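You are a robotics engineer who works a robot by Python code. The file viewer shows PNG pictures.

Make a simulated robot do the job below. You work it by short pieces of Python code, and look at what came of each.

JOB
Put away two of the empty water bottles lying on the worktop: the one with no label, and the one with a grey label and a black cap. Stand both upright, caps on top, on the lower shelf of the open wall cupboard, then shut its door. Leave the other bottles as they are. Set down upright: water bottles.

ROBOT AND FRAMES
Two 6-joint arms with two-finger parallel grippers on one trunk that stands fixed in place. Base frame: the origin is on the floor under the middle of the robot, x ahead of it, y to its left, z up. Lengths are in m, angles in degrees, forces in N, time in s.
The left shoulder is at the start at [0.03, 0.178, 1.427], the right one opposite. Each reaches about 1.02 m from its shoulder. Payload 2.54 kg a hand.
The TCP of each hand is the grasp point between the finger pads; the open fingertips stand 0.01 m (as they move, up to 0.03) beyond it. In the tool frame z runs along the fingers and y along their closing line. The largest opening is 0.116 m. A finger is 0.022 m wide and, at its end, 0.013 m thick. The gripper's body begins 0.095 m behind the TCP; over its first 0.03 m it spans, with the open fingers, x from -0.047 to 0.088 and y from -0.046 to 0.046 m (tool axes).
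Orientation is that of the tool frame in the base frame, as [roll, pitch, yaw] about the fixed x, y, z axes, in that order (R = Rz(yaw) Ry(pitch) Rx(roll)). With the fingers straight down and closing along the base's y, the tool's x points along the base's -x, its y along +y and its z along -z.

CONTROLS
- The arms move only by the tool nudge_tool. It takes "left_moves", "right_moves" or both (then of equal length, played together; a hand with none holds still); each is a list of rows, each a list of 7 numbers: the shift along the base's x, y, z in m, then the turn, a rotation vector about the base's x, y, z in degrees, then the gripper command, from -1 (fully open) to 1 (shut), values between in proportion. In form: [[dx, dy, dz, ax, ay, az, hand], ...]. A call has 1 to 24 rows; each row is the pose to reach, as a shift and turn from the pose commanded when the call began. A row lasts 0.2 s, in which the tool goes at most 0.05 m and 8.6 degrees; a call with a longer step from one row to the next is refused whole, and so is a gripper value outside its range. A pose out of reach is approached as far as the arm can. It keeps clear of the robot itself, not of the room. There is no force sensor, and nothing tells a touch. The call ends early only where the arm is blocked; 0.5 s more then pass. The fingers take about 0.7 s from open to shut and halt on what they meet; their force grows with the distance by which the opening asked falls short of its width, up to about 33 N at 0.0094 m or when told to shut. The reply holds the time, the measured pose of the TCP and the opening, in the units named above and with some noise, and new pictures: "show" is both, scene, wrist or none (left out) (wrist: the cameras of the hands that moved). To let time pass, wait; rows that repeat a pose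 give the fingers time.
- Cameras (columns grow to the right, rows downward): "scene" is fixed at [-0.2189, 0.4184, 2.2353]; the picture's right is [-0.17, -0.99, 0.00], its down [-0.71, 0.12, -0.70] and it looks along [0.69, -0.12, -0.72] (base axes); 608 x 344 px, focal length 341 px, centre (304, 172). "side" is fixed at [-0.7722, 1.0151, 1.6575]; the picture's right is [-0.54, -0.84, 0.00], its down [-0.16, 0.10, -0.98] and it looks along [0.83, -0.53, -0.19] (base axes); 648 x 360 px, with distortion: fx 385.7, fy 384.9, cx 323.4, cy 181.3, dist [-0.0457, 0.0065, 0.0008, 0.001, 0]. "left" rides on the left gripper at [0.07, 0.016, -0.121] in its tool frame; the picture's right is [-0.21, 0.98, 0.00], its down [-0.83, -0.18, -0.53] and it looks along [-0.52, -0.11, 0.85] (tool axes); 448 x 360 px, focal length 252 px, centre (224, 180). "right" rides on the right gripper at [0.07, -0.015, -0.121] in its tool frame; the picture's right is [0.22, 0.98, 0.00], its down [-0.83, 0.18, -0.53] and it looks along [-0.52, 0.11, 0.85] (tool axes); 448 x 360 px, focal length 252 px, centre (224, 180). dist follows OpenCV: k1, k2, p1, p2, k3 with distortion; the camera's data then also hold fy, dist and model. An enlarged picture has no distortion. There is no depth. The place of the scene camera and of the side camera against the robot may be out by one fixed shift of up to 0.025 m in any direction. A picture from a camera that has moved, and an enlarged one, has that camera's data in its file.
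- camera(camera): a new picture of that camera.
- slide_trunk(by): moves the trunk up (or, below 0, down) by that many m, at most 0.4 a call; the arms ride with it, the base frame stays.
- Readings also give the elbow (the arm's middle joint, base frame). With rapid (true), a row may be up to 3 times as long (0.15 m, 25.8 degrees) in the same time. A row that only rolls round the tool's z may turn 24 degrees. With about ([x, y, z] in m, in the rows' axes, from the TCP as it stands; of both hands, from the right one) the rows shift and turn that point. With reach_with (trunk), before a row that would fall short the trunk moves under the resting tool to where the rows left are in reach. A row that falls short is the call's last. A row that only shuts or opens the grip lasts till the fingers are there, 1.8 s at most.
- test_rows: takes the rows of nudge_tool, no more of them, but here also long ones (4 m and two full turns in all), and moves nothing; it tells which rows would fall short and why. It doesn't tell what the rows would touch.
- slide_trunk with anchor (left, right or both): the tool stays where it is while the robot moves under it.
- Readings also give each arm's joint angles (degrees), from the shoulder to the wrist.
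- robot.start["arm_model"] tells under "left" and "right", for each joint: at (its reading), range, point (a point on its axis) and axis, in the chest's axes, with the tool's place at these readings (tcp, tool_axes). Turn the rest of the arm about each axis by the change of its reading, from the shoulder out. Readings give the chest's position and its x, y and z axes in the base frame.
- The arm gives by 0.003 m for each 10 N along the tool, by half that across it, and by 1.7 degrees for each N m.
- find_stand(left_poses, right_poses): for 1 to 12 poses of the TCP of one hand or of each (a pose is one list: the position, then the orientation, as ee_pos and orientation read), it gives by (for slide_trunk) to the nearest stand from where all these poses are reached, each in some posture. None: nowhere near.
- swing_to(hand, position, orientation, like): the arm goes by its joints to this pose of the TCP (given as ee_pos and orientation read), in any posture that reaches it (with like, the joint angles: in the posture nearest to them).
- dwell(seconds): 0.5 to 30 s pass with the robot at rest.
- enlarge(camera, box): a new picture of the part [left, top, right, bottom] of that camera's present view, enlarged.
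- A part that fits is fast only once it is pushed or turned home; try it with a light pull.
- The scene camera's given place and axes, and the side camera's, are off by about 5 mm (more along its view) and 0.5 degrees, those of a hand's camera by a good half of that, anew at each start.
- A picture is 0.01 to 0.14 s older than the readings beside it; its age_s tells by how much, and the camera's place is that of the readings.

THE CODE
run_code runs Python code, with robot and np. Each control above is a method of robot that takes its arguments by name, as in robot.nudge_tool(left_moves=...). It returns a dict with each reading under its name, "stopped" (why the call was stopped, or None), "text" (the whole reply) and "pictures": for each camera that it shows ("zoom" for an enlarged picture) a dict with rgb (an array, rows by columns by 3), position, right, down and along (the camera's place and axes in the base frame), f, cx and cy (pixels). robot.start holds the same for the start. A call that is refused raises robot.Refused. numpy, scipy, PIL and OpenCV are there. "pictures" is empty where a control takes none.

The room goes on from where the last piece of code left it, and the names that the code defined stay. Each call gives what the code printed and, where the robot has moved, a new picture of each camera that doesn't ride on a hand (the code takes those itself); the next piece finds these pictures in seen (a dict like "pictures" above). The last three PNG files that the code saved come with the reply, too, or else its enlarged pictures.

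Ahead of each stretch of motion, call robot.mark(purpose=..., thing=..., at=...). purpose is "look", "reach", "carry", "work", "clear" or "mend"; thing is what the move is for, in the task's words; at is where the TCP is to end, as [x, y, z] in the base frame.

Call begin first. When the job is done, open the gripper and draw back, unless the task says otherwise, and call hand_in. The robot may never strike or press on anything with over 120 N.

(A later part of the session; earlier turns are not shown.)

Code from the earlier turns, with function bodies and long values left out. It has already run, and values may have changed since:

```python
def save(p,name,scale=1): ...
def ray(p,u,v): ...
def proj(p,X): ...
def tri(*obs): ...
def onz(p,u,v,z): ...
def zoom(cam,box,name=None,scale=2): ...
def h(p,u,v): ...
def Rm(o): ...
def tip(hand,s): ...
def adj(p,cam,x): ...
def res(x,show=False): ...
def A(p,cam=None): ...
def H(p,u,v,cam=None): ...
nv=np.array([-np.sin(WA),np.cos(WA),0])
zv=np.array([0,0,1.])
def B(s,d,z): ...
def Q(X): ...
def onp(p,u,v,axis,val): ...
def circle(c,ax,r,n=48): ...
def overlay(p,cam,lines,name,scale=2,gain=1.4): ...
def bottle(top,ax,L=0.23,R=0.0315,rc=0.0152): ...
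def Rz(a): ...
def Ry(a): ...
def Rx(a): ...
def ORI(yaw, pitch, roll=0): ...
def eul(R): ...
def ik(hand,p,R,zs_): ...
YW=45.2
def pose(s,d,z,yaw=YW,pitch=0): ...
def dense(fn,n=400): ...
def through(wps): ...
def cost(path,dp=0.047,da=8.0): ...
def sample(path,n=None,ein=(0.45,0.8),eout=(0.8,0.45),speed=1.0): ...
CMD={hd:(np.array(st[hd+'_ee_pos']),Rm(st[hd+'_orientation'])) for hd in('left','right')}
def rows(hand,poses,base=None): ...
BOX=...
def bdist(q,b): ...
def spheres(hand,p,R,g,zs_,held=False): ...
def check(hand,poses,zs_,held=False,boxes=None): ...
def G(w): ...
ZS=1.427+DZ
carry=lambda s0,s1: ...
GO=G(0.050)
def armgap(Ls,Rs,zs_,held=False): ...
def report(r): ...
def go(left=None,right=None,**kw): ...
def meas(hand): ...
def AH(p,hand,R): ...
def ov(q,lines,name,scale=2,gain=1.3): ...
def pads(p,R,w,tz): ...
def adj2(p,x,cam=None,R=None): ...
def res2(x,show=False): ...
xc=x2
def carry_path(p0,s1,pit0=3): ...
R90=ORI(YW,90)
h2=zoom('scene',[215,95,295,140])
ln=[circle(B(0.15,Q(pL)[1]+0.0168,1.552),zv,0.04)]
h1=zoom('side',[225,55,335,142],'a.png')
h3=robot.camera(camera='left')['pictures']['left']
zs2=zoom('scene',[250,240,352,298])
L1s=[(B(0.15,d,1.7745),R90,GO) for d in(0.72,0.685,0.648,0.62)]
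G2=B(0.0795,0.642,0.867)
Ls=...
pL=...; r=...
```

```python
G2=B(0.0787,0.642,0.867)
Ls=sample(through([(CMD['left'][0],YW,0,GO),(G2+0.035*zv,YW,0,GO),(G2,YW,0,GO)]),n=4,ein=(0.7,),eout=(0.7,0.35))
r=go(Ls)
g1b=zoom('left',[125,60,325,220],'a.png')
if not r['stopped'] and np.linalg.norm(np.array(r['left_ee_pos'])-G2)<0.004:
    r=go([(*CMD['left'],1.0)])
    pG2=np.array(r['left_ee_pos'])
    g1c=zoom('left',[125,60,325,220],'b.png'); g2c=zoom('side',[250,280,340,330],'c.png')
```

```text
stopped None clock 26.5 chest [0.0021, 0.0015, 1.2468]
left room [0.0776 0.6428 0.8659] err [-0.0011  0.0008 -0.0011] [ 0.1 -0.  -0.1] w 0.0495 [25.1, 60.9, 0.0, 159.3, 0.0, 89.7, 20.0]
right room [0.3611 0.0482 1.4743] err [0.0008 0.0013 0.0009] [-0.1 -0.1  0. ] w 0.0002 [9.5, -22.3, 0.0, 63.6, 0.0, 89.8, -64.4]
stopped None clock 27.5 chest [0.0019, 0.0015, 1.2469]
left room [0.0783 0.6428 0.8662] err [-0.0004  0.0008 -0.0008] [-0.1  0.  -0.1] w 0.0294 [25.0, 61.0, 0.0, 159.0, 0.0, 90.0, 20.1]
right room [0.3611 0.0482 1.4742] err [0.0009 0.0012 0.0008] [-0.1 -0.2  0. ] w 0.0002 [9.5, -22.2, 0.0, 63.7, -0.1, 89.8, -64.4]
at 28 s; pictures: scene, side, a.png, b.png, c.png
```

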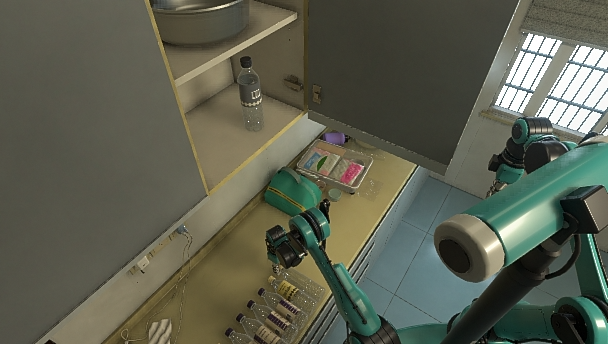

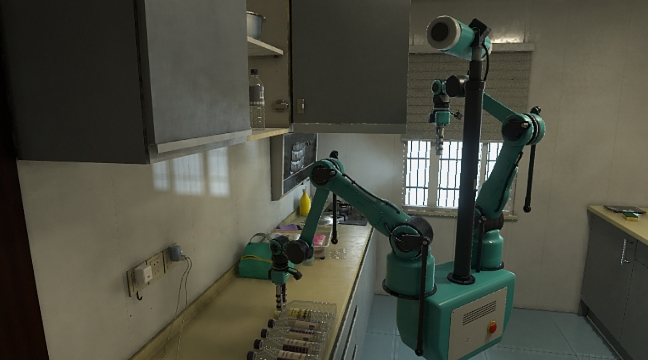

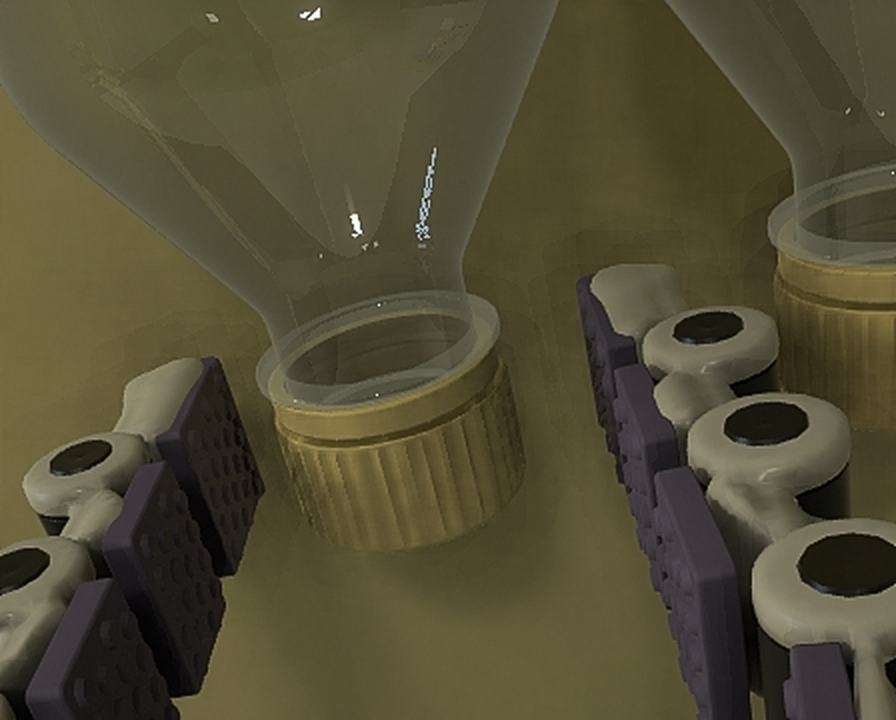

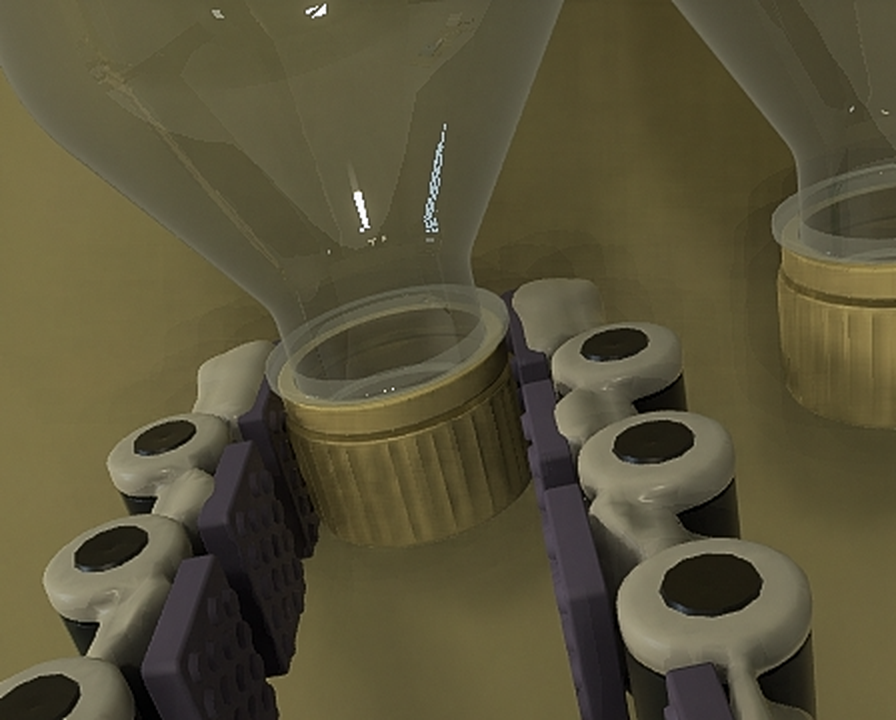

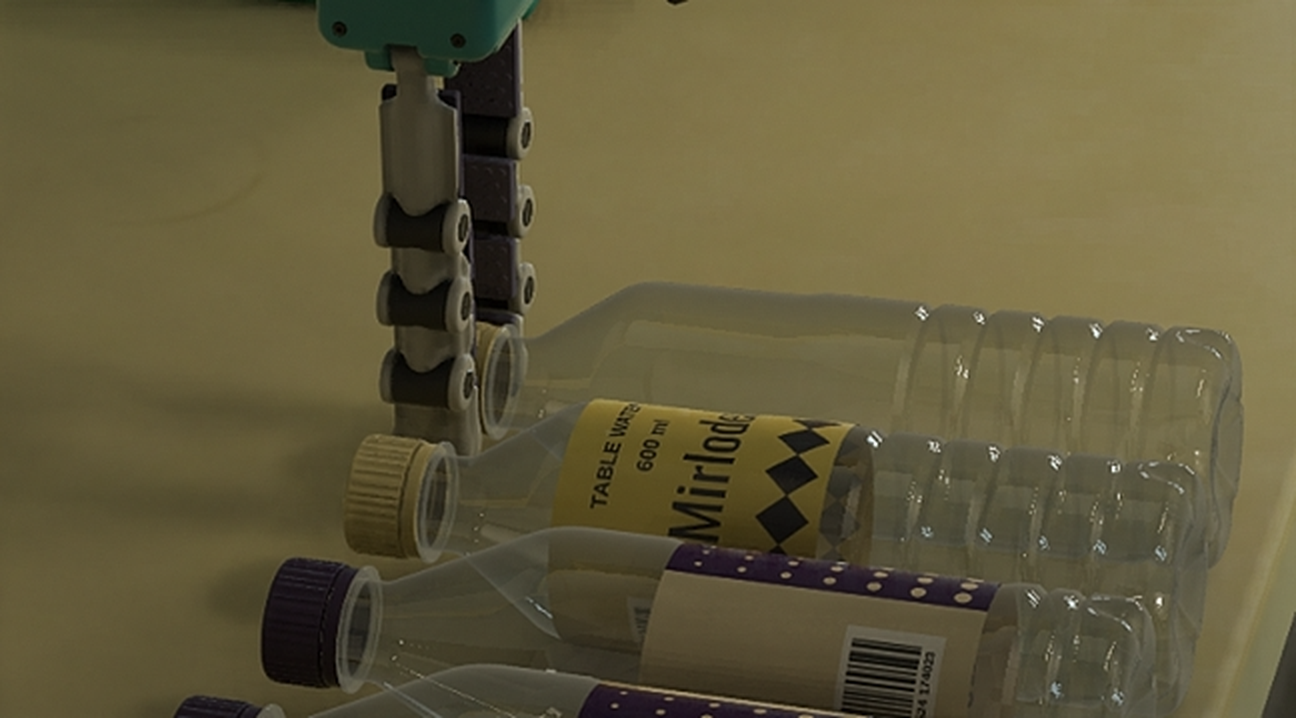

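```python
S2=0.05
robot.mark(purpose='carry',thing='water bottle with no label',at=[float(x) for x in B(S2,0.738,1.776)])
Lp=through([(CMD['left'][0],YW,0,1),(B(0.084,0.642,0.90),YW,0,1),(B(0.087,0.639,0.98),YW,3,1),(B(0.085,0.622,1.17),YW,21,1),(B(0.07,0.588,1.45),YW,53,1),(B(S2+0.004,0.574,1.70),YW,82,1),(B(S2,0.60,1.79),YW,89.5,1),(B(S2,0.635,1.80),YW,90,1)])
Ls=sample(Lp,ein=(0.35,0.75),eout=(0.75,0.45))
check('left',Ls,ZS,True); print(armgap(Ls,[(*CMD['right'],1)]*len(Ls),ZS,True))
if len(Ls)<=24:
  t=robot.test_rows(left_moves=rows('left',Ls))['text']; print(t)
  if t.startswith('every row'):
    r=go(Ls)
    pL=np.array(r['left_ee_pos']); RL=Rm(r['left_orientation'])
    h1=zoom('side',[215,50,335,150]); h2=zoom('scene',[190,50,330,190]); h4=zoom('side',[235,105,319,152])
    ln=bottle(pL+RL@[-0.0072,0,0.015],-RL[:,0],L=0.232)
    ov(adj2(h1,xc,'side'),ln,'a.png',gain=1.6); ov(adj2(h2,xc,'scene'),ln,'b.png',gain=1.6); ov(adj2(h4,xc,'side'),ln,'c.png',gain=1.6)
```

```text
left 23 rows {'bottom': (0.028, 'bottle', 22), 'ushelf': (0.049, 'tip', 22), 'counter': (0.015, 'bottle', 0), 'bottles': (0.004, 'bottle', 0)}
 jmin [  5. -25.  51. -90.  32.  21.] jmax [ 25.  59. 158.  -0.  90.  90.] max step [3. 8. 7. 8. 4. 6.] j4-j2 62.0 116.0
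(np.float64(0.164), 'elbow', 'elbow', 13)
every row is in reach
stopped None clock 32.7 chest [0.0019, 0.0007, 1.2472]
left room [0.0516 0.6333 1.8018] err [ 0.0016 -0.0017  0.0018] [-0.  -0.1  0.2] w 0.0294 [12.3, -10.8, 0.0, 50.4, -90.0, 33.1, 90.2]
right room [0.3599 0.0474 1.4733] err [-0.0004  0.0005 -0.0001] [ 0.  -0.  -0.1] w 0.0002 [9.4, -22.1, 0.0, 63.8, -0.1, 89.9, -64.4]
at 33 s; pictures: scene, side, a.png, b.png, c.png
```

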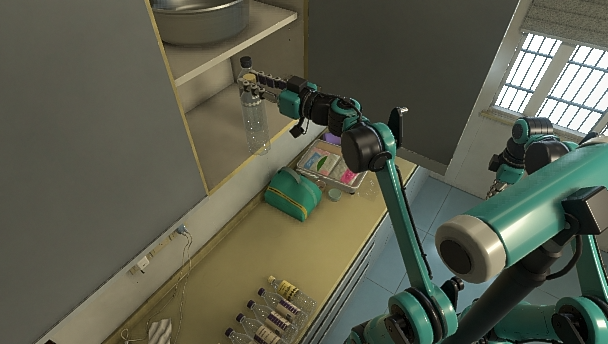

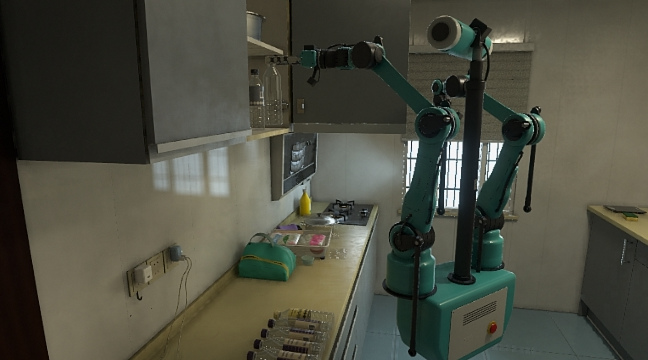

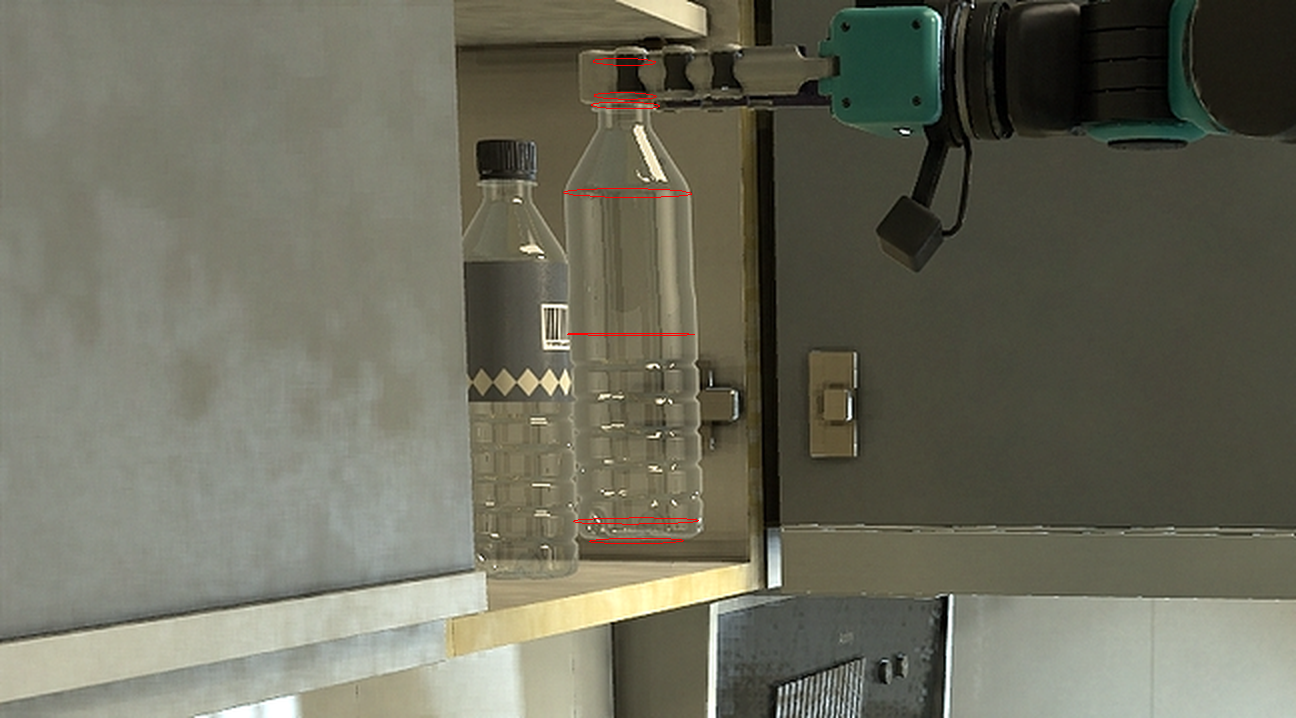

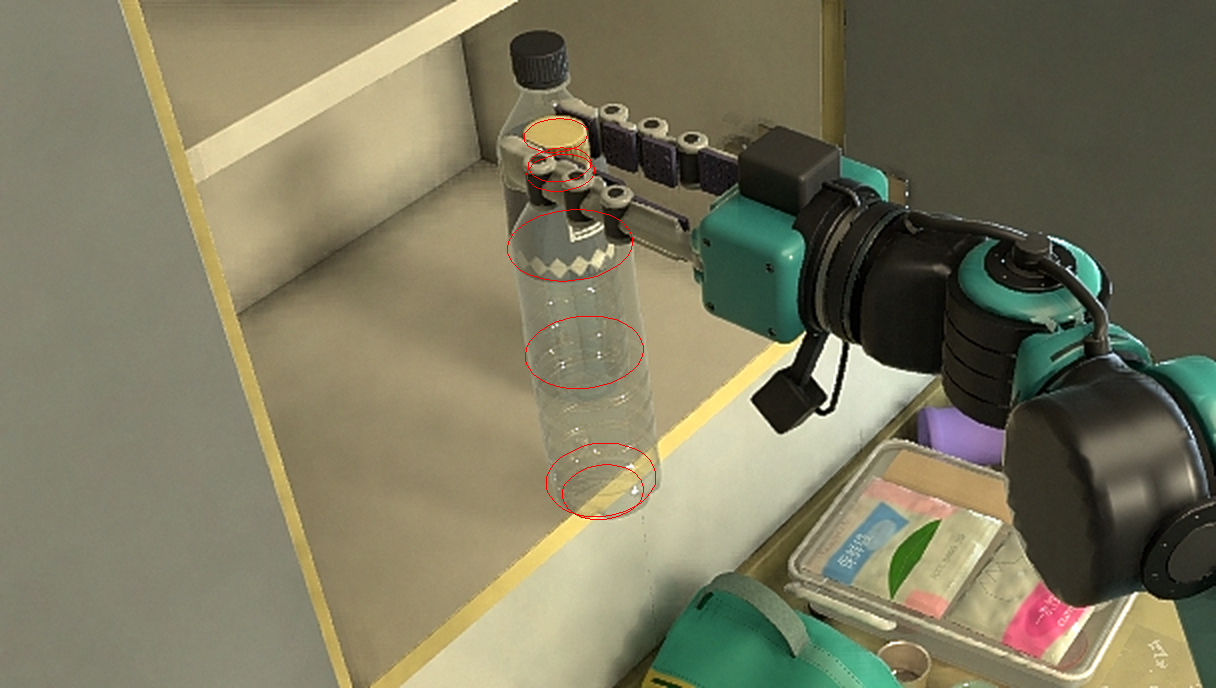

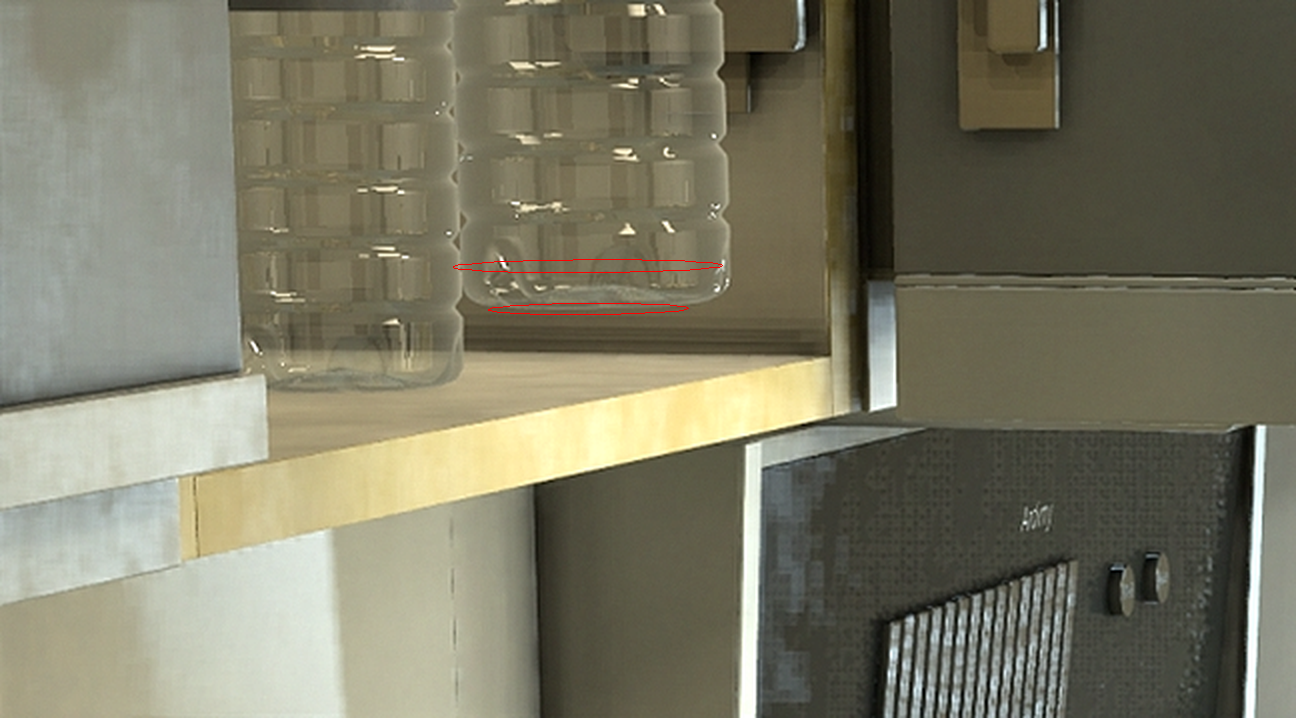

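```python
Ls=[(B(S2,d,z),R90,1) for d,z in((0.657,1.7995),(0.690,1.798),(0.720,1.794),(0.736,1.787),(0.739,1.779),(0.739,1.7748))]
r=go(Ls)
pL=np.array(r['left_ee_pos']); RL=Rm(r['left_orientation'])
h1=zoom('side',[215,50,335,150]); h2=zoom('scene',[190,100,280,160])
ln=[circle(B(Q(pL)[0],Q(pL)[1]+0.013,1.552),zv,0.04)]
ov(adj2(h1,xc,'side'),ln,'a.png',gain=1.6); ov(adj2(h2,xc,'scene'),ln,'b.png',gain=1.6)
```

```text
stopped None clock 34.3 chest [0.0022, 0.0009, 1.2473]
left room [0.05   0.7376 1.7753] err [-0.     -0.0014  0.0005] [ 0.  -0.1  0.1] w 0.0294 [21.2, 0.1, 0.0, 57.6, -90.3, 24.2, 90.4]
right room [0.3599 0.0476 1.4734] err [-0.0004  0.0007  0.    ] [ 0.  -0.  -0.1] w 0.0002 [9.4, -22.1, 0.0, 63.7, -0.1, 89.9, -64.4]
at 34 s; pictures: scene, side, a.png, b.png
```

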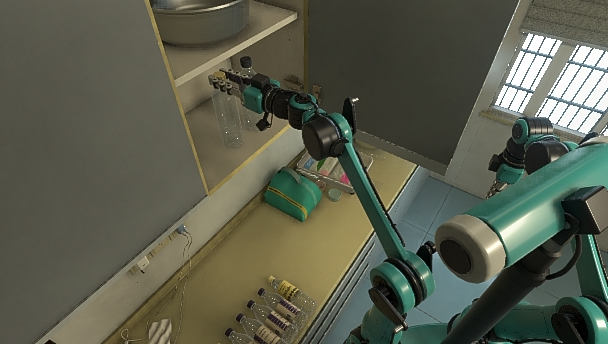

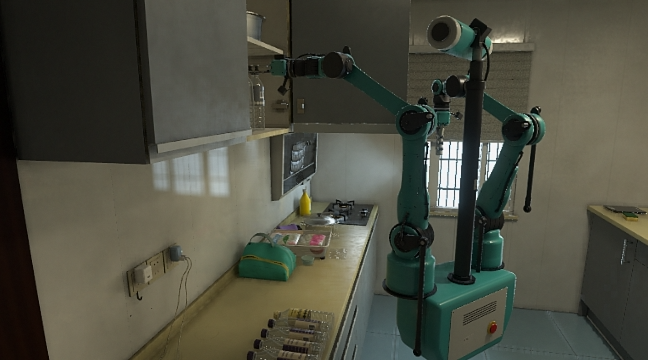

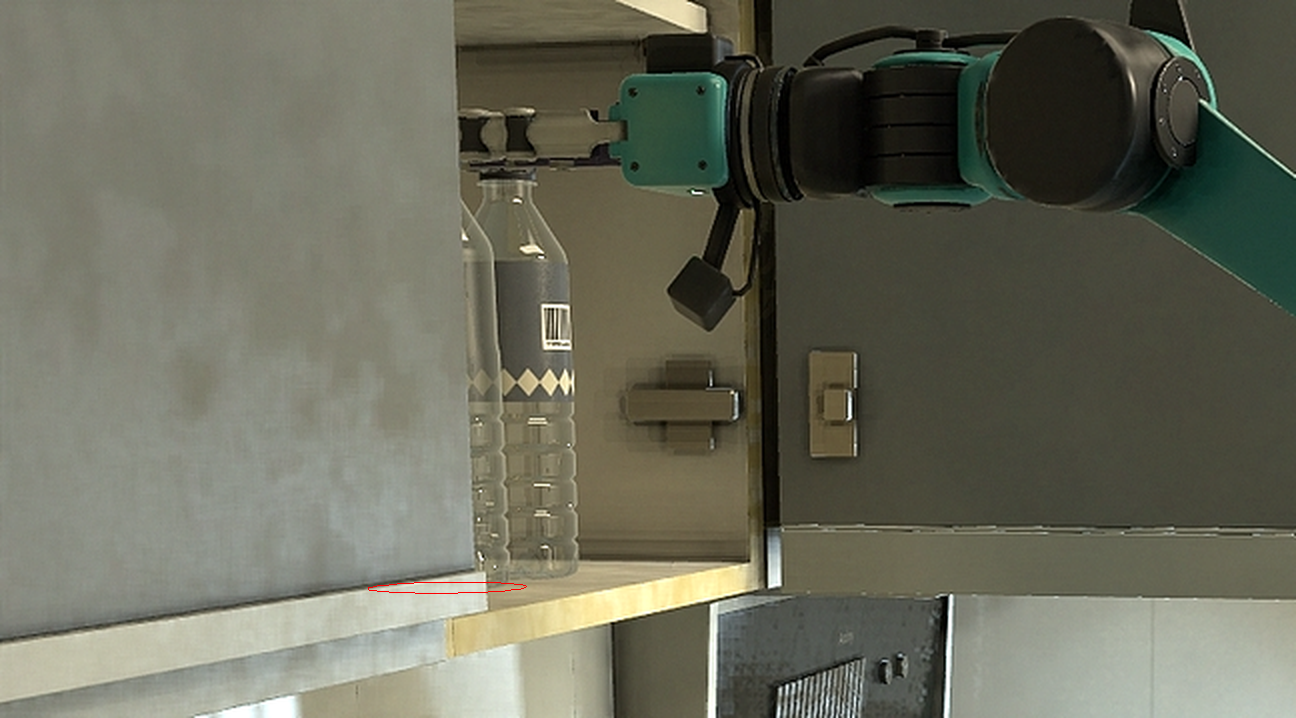

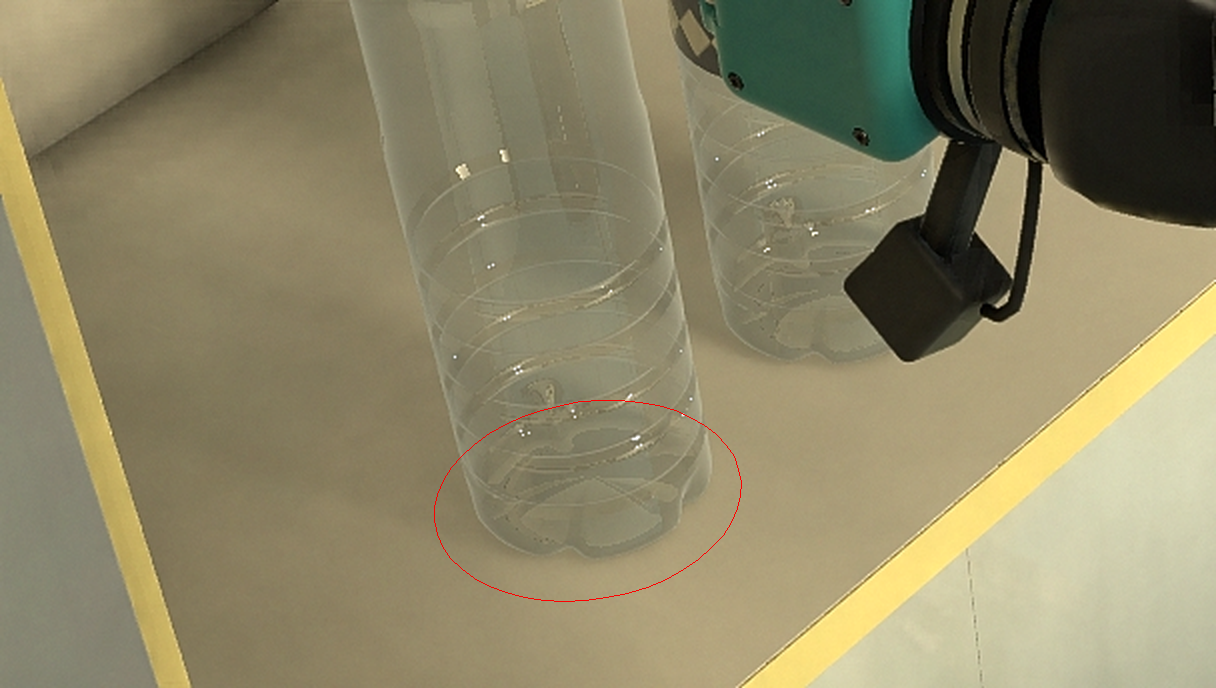

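```python
robot.mark(purpose='clear',thing='water bottle with no label',at=[float(x) for x in B(S2,0.63,1.776)])
r=go([(*CMD['left'],GO)])
h3=robot.camera(camera='left')['pictures']['left']; save(h3,'a.png',2)
k1=zoom('scene',[400,120,490,190],'b.png'); k2=robot.camera(camera='right')['pictures']['right']; save(k2,'c.png',2)
```

```text
stopped None clock 35.7 chest [0.0023, 0.001, 1.2472]
left room [0.0487 0.7376 1.7733] err [-0.0013 -0.0014 -0.0015] [ 0.  -0.2  0.2] w 0.0496 [21.3, -0.1, 0.0, 57.8, -90.2, 24.0, 90.3]
right room [0.36   0.0479 1.4733] err [-0.0003  0.0009 -0.0001] [ 0.  -0.1  0.1] w 0.0002 [9.4, -22.1, 0.0, 63.8, -0.1, 89.9, -64.4]
at 36 s; pictures: scene, side, a.png, b.png, c.png
```

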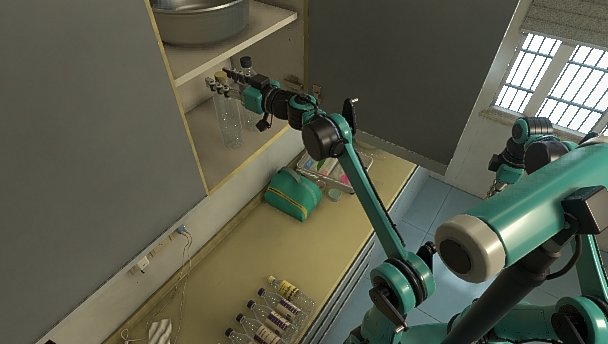

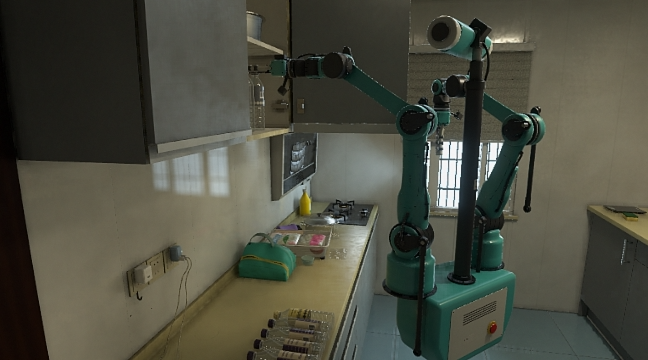

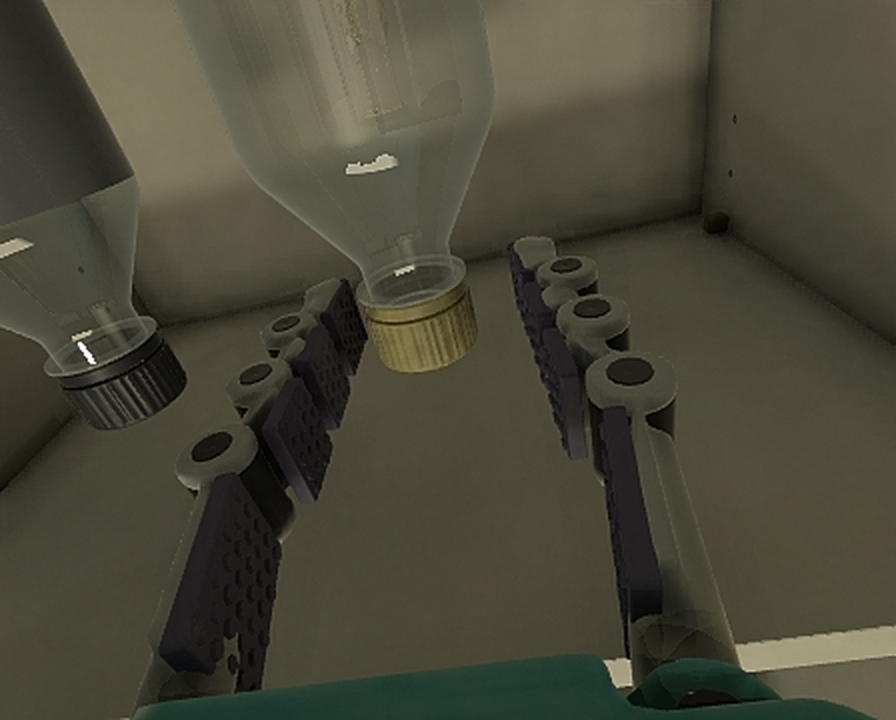

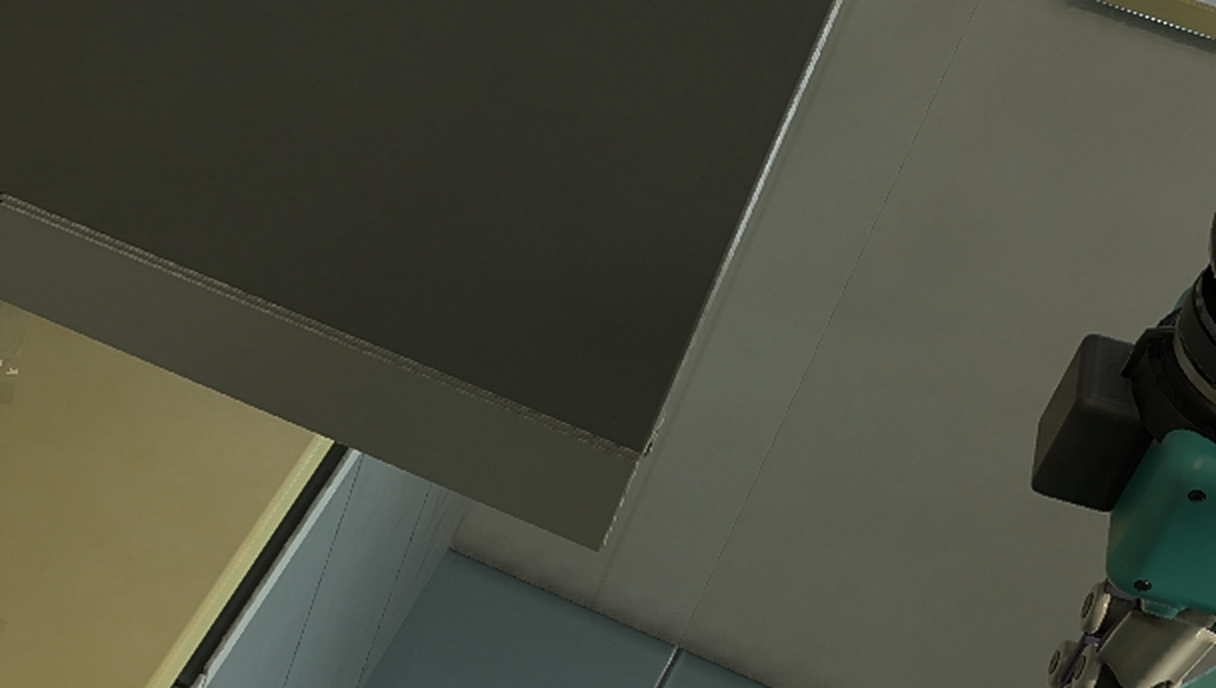

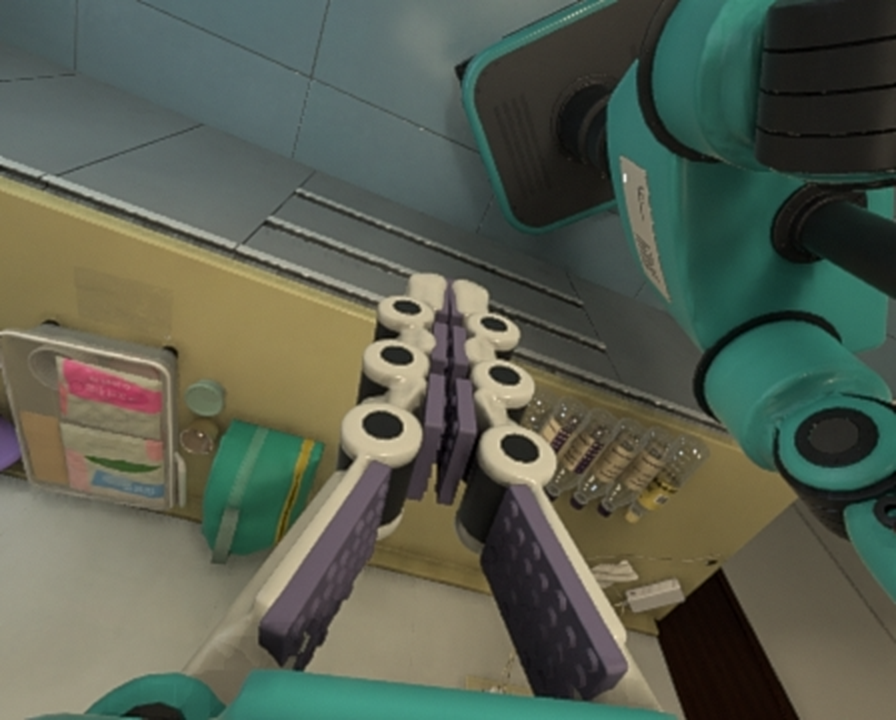

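```python
HG=np.array([0.318,0.648]); RHO=0.33; ZC=1.64; TZ=0.028
def door_pose(phi,gap=0.0,rho=RHO):
    f=np.radians(phi); u=B(-np.cos(f),-np.sin(f),0); nrm=B(np.sin(f),-np.cos(f),0)
    R=ORI(62+28*(phi/90),72)
    cs=np.array([R@[x,y,TZ] for x in(-0.009,0.009) for y in(-0.011,0.011)])
    sup=np.max(cs@(-nrm)); c=R@[0,0,TZ]
    p=B(HG[0],HG[1],ZC)+rho*u-c; p=p+nrm*(sup-c@(-nrm)+gap-0.001)
    return p,R,1.0
def doorgap(hand,pose_,phi,skip=()):
    sp,_=spheres(hand,*pose_,ZS); f=np.radians(phi); out=(9,)
    for nm,c,rad in sp:
        if nm in skip: continue
        q=Q(c); e=q[:2]-HG; loc=np.array([e@[-np.cos(f),-np.sin(f)],e@[np.sin(f),-np.cos(f)],q[2]])
        d=bdist(loc,([0,-0.02,1.534],[0.466,0.002,2.3]))-rad
        if d<out[0]: out=(round(float(d),3),nm,round(phi))
    return out
phis=np.linspace(90,0,19); Pp=[door_pose(f) for f in phis]
J=check('right',Pp,ZS,boxes={k:v for k,v in BOX.items() if k!='door'})
print(J[::3].round(0)); print(min(doorgap('right',p,f,('tip','knuckle')) for p,f in zip(Pp,phis)),min(doorgap('right',p,f,('tip',)) for p,f in zip(Pp,phis)))
for park in ((B(-0.30,0.53,1.40),65,25),(B(-0.30,0.54,1.50),60,45),(B(-0.36,0.53,1.55),70,50),(B(-0.28,0.50,1.30),60,0),(B(-0.25,0.56,1.38),55,45)):
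    pk=(park[0],ORI(park[1],park[2]),GO); k=ik('left',*pk[:2],ZS)
    print(Q(park[0]),k['j'].round(0),k['E'],min(doorgap('left',pk,f) for f in phis),armgap([pk]*19,Pp,ZS)); check('left',[pk,pk],ZS)
```

```text
right 19 rows {'bottom': (0.085, 'tip', 18)}
 jmin [-55. -16.  64.  21.  19. -94.] jmax [ 11.  19.  68.  72. 101. -23.] max step [6. 5. 2. 6. 7. 6.] j4-j2 46.0 81.0
[[ 11.   5.  67.  72. 101. -94.]
 [  3.  -8.  67.  72.  88. -89.]
 [-13. -16.  65.  71.  69. -83.]
 [-31. -15.  65.  65.  48. -73.]
 [-45.  -8.  67.  54.  32. -58.]
 [-52.   4.  68.  38.  23. -40.]
 [-55.  19.  64.  21.  19. -23.]]
(0.046, 'body', 90) (0.005, 'knuckle', 90)
[-0.3   0.53  1.4 ] [ 75. -16.  84.   4.  65. -11.] [0.0043 0.0847 1.5875] (0.068, 'w5', 30) (np.float64(0.043), 'elbow', 'elbow', 18)
left 2 rows {}
 jmin [ 75. -16.  84.   4.  65. -11.] jmax [ 75. -16.  84.   4.  65. -11.] max step [0. 0. 0. 0. 0. 0.] j4-j2 100.0 100.0
[-0.3   0.54  1.5 ] [ 79. -23.  72.  18.  48. -26.] [0.0039 0.0417 1.5727] (0.084, 'w5', 35) (np.float64(0.007), 'elbow', 'elbow', 18)
left 2 rows {'ldoor': (0.086, 'tip', 0)}
 jmin [ 79. -23.  72.  18.  48. -26.] jmax [ 79. -23.  72.  18.  48. -26.] max step [0. 0. 0. 0. 0. 0.] j4-j2 95.0 95.0
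[-0.36  0.53  1.55] [ 85. -20.  67.  17.  42. -23.] [0.0194 0.0553 1.5789] (0.102, 'w5', 35) (np.float64(0.01), 'elbow', 'elbow', 18)
left 2 rows {'ldoor': (0.077, 'tip', 0)}
 jmin [ 85. -20.  67.  17.  42. -23.] jmax [ 85. -20.  67.  17.  42. -23.] max step [0. 0. 0. 0. 0. 0.] j4-j2 87.0 87.0
[-0.28  0.5   1.3 ] [ 72.  -4. 100.  -0.  90. -12.] [0.0214 0.152  1.5999] (0.056, 'w5', 25) (np.float64(0.079), 'elbow', 'fore', 18)
left 2 rows {'ldoor': (0.076, 'w6', 0)}
 jmin [ 72.  -4. 100.  -0.  90. -12.] jmax [ 72.  -4. 100.  -0.  90. -12.] max step [0. 0. 0. 0. 0. 0.] j4-j2 104.0 104.0
[-0.25  0.56  1.38] [ 71. -26.  92.  15.  47. -22.] [-0.0215  0.0292  1.5641] (0.06, 'w5', 35) (np.float64(0.015), 'elbow', 'elbow', 18)
left 2 rows {}
 jmin [ 71. -26.  92.  15.  47. -22.] jmax [ 71. -26.  92.  15.  47. -22.] max step [0. 0. 0. 0. 0. 0.] j4-j2 118.0 118.0
at 36 s; pictures: none, as the robot has not moved
```

```python
_sph=spheres
def spheres(hand,p,R,g,zs_,held=False):
    out,k=_sph(hand,p,R,g,zs_,held); f=(k['W5']-k['E'])/0.326
    return out+[('crank',k['E']-0.1*f,0.05)],k
RHO=0.31
phis=np.linspace(90,0,19); Pp=[door_pose(f,rho=RHO) for f in phis]
PARK=(B(-0.35,0.50,1.30),70,5)
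pk=(PARK[0],ORI(*PARK[1:]),GO); k=ik('left',*pk[:2],ZS)
print(k['j'].round(0),k['E'],min(doorgap('left',pk,f) for f in phis),armgap([pk]*19,Pp,ZS))
L1s=[(B(S2+ds,d,1.776),R90,G(w)) for ds,d,w in((0.002,0.722,0.060),(0.002,0.688,0.066),(0.002,0.652,0.066),(0.0,0.625,0.066))]
GP=G(0.066)
Ls=sample(through([(L1s[-1][0],YW,90,GP),(B(-0.03,0.575,1.68),47,72,GP),(B(-0.18,0.535,1.49),56,40,GP),(PARK[0],PARK[1],PARK[2],GP)]),ein=(0.7,),eout=(0.75,0.4))
pre=door_pose(90,gap=0.02,rho=RHO); print('pre',Q(pre[0]))
Rs=sample(through([(CMD['right'][0],55,0,1),(B(0.41,0.14,1.53),70,28,1),(B(0.395,0.25,1.61),84,58,1),(pre[0],90,72,1)]),n=len(Ls),ein=(0.5,),eout=(0.75,0.4))
check('left',L1s+Ls,ZS); check('right',Rs,ZS); print(armgap(Ls,Rs,ZS))
print([doorgap('right',p,90) for p in Rs])
print(robot.test_rows(left_moves=rows('left',L1s+Ls),right_moves=rows('right',[(*CMD['right'],1)]*4+Rs))['text'])
TL=[L1s[-1],Ls[4],Ls[9],Ls[-1]]+[Ls[-1]]*19; TR=[(*CMD['right'],1),Rs[4],Rs[9],Rs[-1]]+Pp
print(robot.test_rows(left_moves=rows('left',TL),right_moves=rows('right',TR))['text'])
```

```text
[ 81.  -2. 100.   1.  85. -11.] [0.028  0.1659 1.6008] (0.104, 'w5', 25) (np.float64(0.059), 'crank', 'elbow', 18)
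pre [0.3655 0.3191 1.6487]
left 19 rows {'ldoor': (0.07, 'tip', 8), 'lside': (0.087, 'tip', 7), 'bottom': (0.092, 'tip', 9), 'ushelf': (0.06, 'knuckle', 0)}
 jmin [ 12. -30.  54. -90.  25. -11.] jmax [ 81.  -2. 100.   3.  85.  90.] max step [ 7.  6.  6. 15.  6. 15.] j4-j2 59.0 103.0
right 15 rows {'door': (0.018, 'tip', 14)}
 jmin [ 11. -21.  63.   2.  87. -97.] jmax [ 21.  10.  67.  72. 101. -67.] max step [3. 3. 1. 5. 2. 6.] j4-j2 56.0 84.0
(np.float64(0.014), 'crank', 'crank', 9)
[(0.078, 'w6', 90), (0.089, 'body', 90), (0.086, 'body', 90), (0.084, 'body', 90), (0.083, 'body', 90), (0.079, 'knuckle', 90), (0.071, 'tip', 90), (0.066, 'knuckle', 90), (0.063, 'tip', 90), (0.058, 'tip', 90), (0.053, 'tip', 90), (0.046, 'tip', 90), (0.035, 'tip', 90), (0.024, 'tip', 90), (0.018, 'tip', 90)]
left hand would fall short: row 11, 12, 13, 14, 15, 16, 17, 18, 19 (row 11: the arm would meet the robot's body; short by 0.006 m and 1.0 degrees; another posture of the arm reaches the last pose; with reach_with the robot looks for a place from which the rows are in reach)
left hand would fall short: row 3, 4, 5, 6, 7, 8, 9, 10, 11, 12, 13, 14, 15, 16, 17, 18, 19, 20, 21, 22, 23 (row 3: the arm would meet the robot's body; short by 0.148 m and 20.0 degrees; another posture of the arm reaches the last pose; with reach_with the robot looks for a place from which the rows are in reach)
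at 36 s; pictures: scene, side
```

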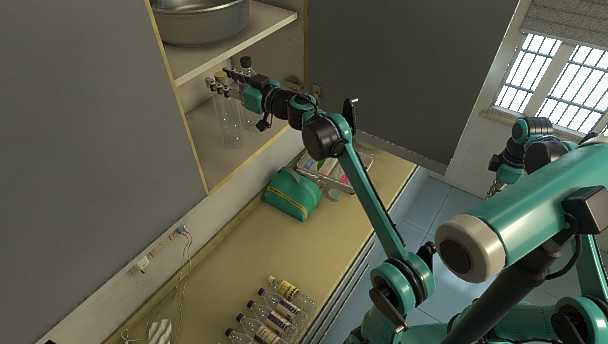

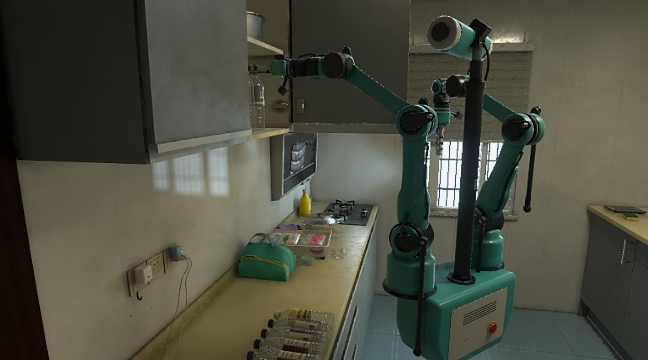

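```python
def wrist_wp(th,r_,z,yaw,pit):
    W=np.array([0.03+r_*np.cos(np.radians(th)),0.178+r_*np.sin(np.radians(th)),z]); return (W+0.245*ORI(yaw,pit)[:,2],yaw,pit,GP)
cands=[[wrist_wp(28,0.305,1.80,48,58),wrist_wp(50,0.335,1.81,58,28),wrist_wp(78,0.42,1.79,76,12)],
       [wrist_wp(28,0.305,1.82,48,58),wrist_wp(50,0.32,1.84,60,35),wrist_wp(80,0.40,1.82,82,28)]]
for c in cands:
    Ls=sample(through([(L1s[-1][0],YW,90,GP)]+c),ein=(0.7,),eout=(0.75,0.4))
    Rs=sample(through([(CMD['right'][0],55,0,1),(B(0.41,0.14,1.53),70,28,1),(B(0.395,0.25,1.61),84,58,1),(pre[0],90,72,1)]),n=len(Ls),ein=(0.5,),eout=(0.75,0.4))
    print('park',Q(Ls[-1][0])); check('left',L1s+Ls,ZS); check('right',Rs,ZS); print(armgap(Ls,Rs,ZS),armgap([Ls[-1]]*19,Pp,ZS),min(doorgap('left',Ls[-1],f) for f in phis))
    print(robot.test_rows(left_moves=rows('left',L1s+Ls),right_moves=rows('right',[(*CMD['right'],1)]*4+Rs))['text'])
    TL=[L1s[-1],Ls[4],Ls[8],Ls[-1]]+[Ls[-1]]*19; TR=[(*CMD['right'],1),Rs[4],Rs[8],Rs[-1]]+Pp
    print(robot.test_rows(left_moves=rows('left',TL),right_moves=rows('right',TR))['text'])
```

```text
park [-0.3577  0.5442  1.5504]
left 18 rows {'ldoor': (0.013, 'tip', 10), 'lside': (0.026, 'tip', 9), 'bottom': (0.053, 'tip', 11), 'ushelf': (0.06, 'knuckle', 0)}
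 jmin [ 12. -14.  50. -90.  25.  -2.] jmax [78.  9. 58.  0. 78. 90.] max step [ 7.  5.  1. 16.  6. 15.] j4-j2 44.0 70.0
right 14 rows {'door': (0.018, 'tip', 13)}
 jmin [ 11. -20.  63.   3.  87. -97.] jmax [ 21.  10.  67.  72. 101. -68.] max step [3. 3. 1. 6. 2. 6.] j4-j2 56.0 84.0
(np.float64(0.147), 'crank', 'crank', 3) (np.float64(0.126), 'elbow', 'w5', 17) (0.093, 'w5', 20)
every row is in reach
every row is in reach
park [-0.4013  0.568   1.6037]
left 18 rows {'ldoor': (0.017, 'tip', 10), 'lside': (0.022, 'tip', 9), 'bottom': (0.079, 'tip', 12), 'ushelf': (0.06, 'knuckle', 0)}
 jmin [ 12. -14.  43. -90.  25.   2.] jmax [80. 10. 58. -1. 62. 90.] max step [ 7.  5.  2. 16.  6. 15.] j4-j2 36.0 70.0
right 14 rows {'door': (0.018, 'tip', 13)}
 jmin [ 11. -20.  63.   3.  87. -97.] jmax [ 21.  10.  67.  72. 101. -68.] max step [3. 3. 1. 6. 2. 6.] j4-j2 56.0 84.0
(np.float64(0.159), 'crank', 'crank', 3) (np.float64(0.13), 'elbow', 'w5', 17) (0.099, 'w5', 25)
every row is in reach
every row is in reach
at 36 s; pictures: scene, side
```

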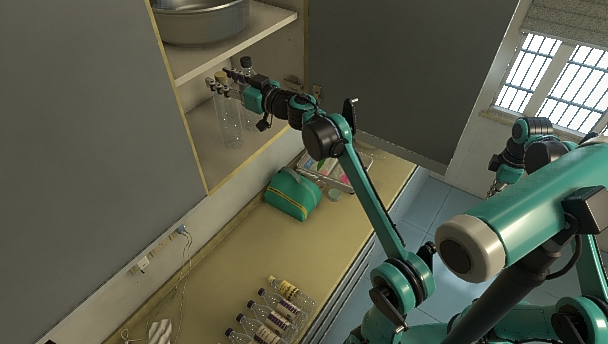

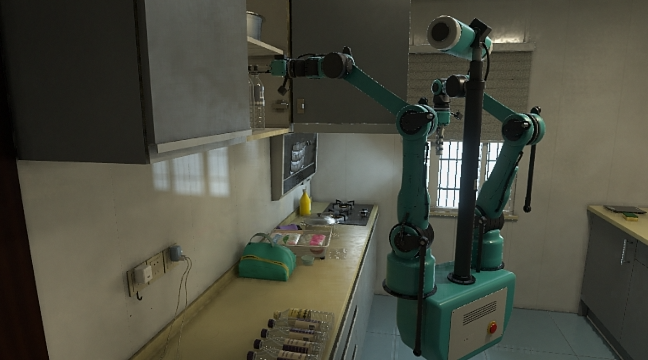

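```python
Ls=sample(through([(L1s[-1][0],YW,90,GP),(B(-0.01,0.562,1.675),48,54,GP),(B(-0.15,0.535,1.60),57,22,GP),(B(-0.35,0.515,1.565),74,10,GP)]),ein=(0.7,),eout=(0.75,0.4))
Rs=sample(through([(CMD['right'][0],55,0,1),(B(0.41,0.14,1.53),70,28,1),(B(0.395,0.25,1.61),84,58,1),(pre[0],90,72,1)]),n=len(Ls),ein=(0.5,),eout=(0.75,0.4))
check('left',L1s+Ls,ZS); check('right',Rs,ZS); print(armgap(Ls,Rs,ZS),armgap([Ls[-1]]*19,Pp,ZS),min(doorgap('left',Ls[-1],f) for f in phis))
t=robot.test_rows(left_moves=rows('left',L1s+Ls),right_moves=rows('right',[(*CMD['right'],1)]*4+Rs))['text']; print(t)
mind=min(min(bdist(Q(c),BOX['ldoor'])-rad for nm,c,rad in spheres('left',*p,ZS)[0]) for p in Ls); print(mind)
if t.startswith('every row') and mind>0.04:
    r=go(L1s)
    if not r['stopped']:
        robot.mark(purpose='reach',thing='door of the wall cupboard',at=[float(x) for x in door_pose(90,rho=RHO)[0]])
        r=go(Ls,Rs)
        k2=robot.camera(camera='right')['pictures']['right']; save(k2,'a.png',2)
        k3=zoom('scene',[170,30,330,190],'b.png')
```

```text
left 19 rows {'ldoor': (0.08, 'body', 17), 'ushelf': (0.06, 'knuckle', 0)}
 jmin [ 11. -16.  44. -90.  25.  -6.] jmax [80.  8. 58.  1. 80. 90.] max step [ 8.  5.  2. 13.  6. 10.] j4-j2 42.0 70.0
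right 15 rows {'door': (0.018, 'tip', 14)}
 jmin [ 11. -21.  63.   2.  87. -97.] jmax [ 21.  10.  67.  72. 101. -67.] max step [3. 3. 1. 5. 2. 6.] j4-j2 56.0 84.0
(np.float64(0.142), 'crank', 'crank', 7) (np.float64(0.124), 'elbow', 'w5', 17) (0.097, 'w5', 25)
every row is in reach
0.08048715537803008
stopped None clock 37.0 chest [0.0021, 0.0009, 1.2472]
left room [0.0509 0.6231 1.7742] err [ 0.0009 -0.0019 -0.0018] [-0.1 -0.2  0.3] w 0.0657 [11.4, -15.1, 0.0, 55.2, -90.1, 33.9, 90.1]
right room [0.3611 0.048  1.4726] err [ 0.0008  0.001  -0.0008] [ 0.  -0.1  0.1] w 0.0002 [9.4, -22.0, 0.0, 63.9, -0.1, 89.9, -64.3]
stopped None clock 40.6 chest [0.0015, 0.0011, 1.2465]
left room [-0.3509  0.5143  1.5633] err [-0.0009 -0.0007 -0.0017] [-0.   0.1 -0.1] w 0.0657 [80.0, 7.6, 0.0, 50.2, 1.1, 80.0, -6.3]
right room [0.3659 0.3198 1.6459] err [ 0.0004  0.0007 -0.0028] [-0.1 -0.1  0. ] w 0.0002 [11.0, 9.8, 0.0, 66.8, 71.5, 100.3, -93.6]
at 41 s; pictures: scene, side, a.png, b.png
```

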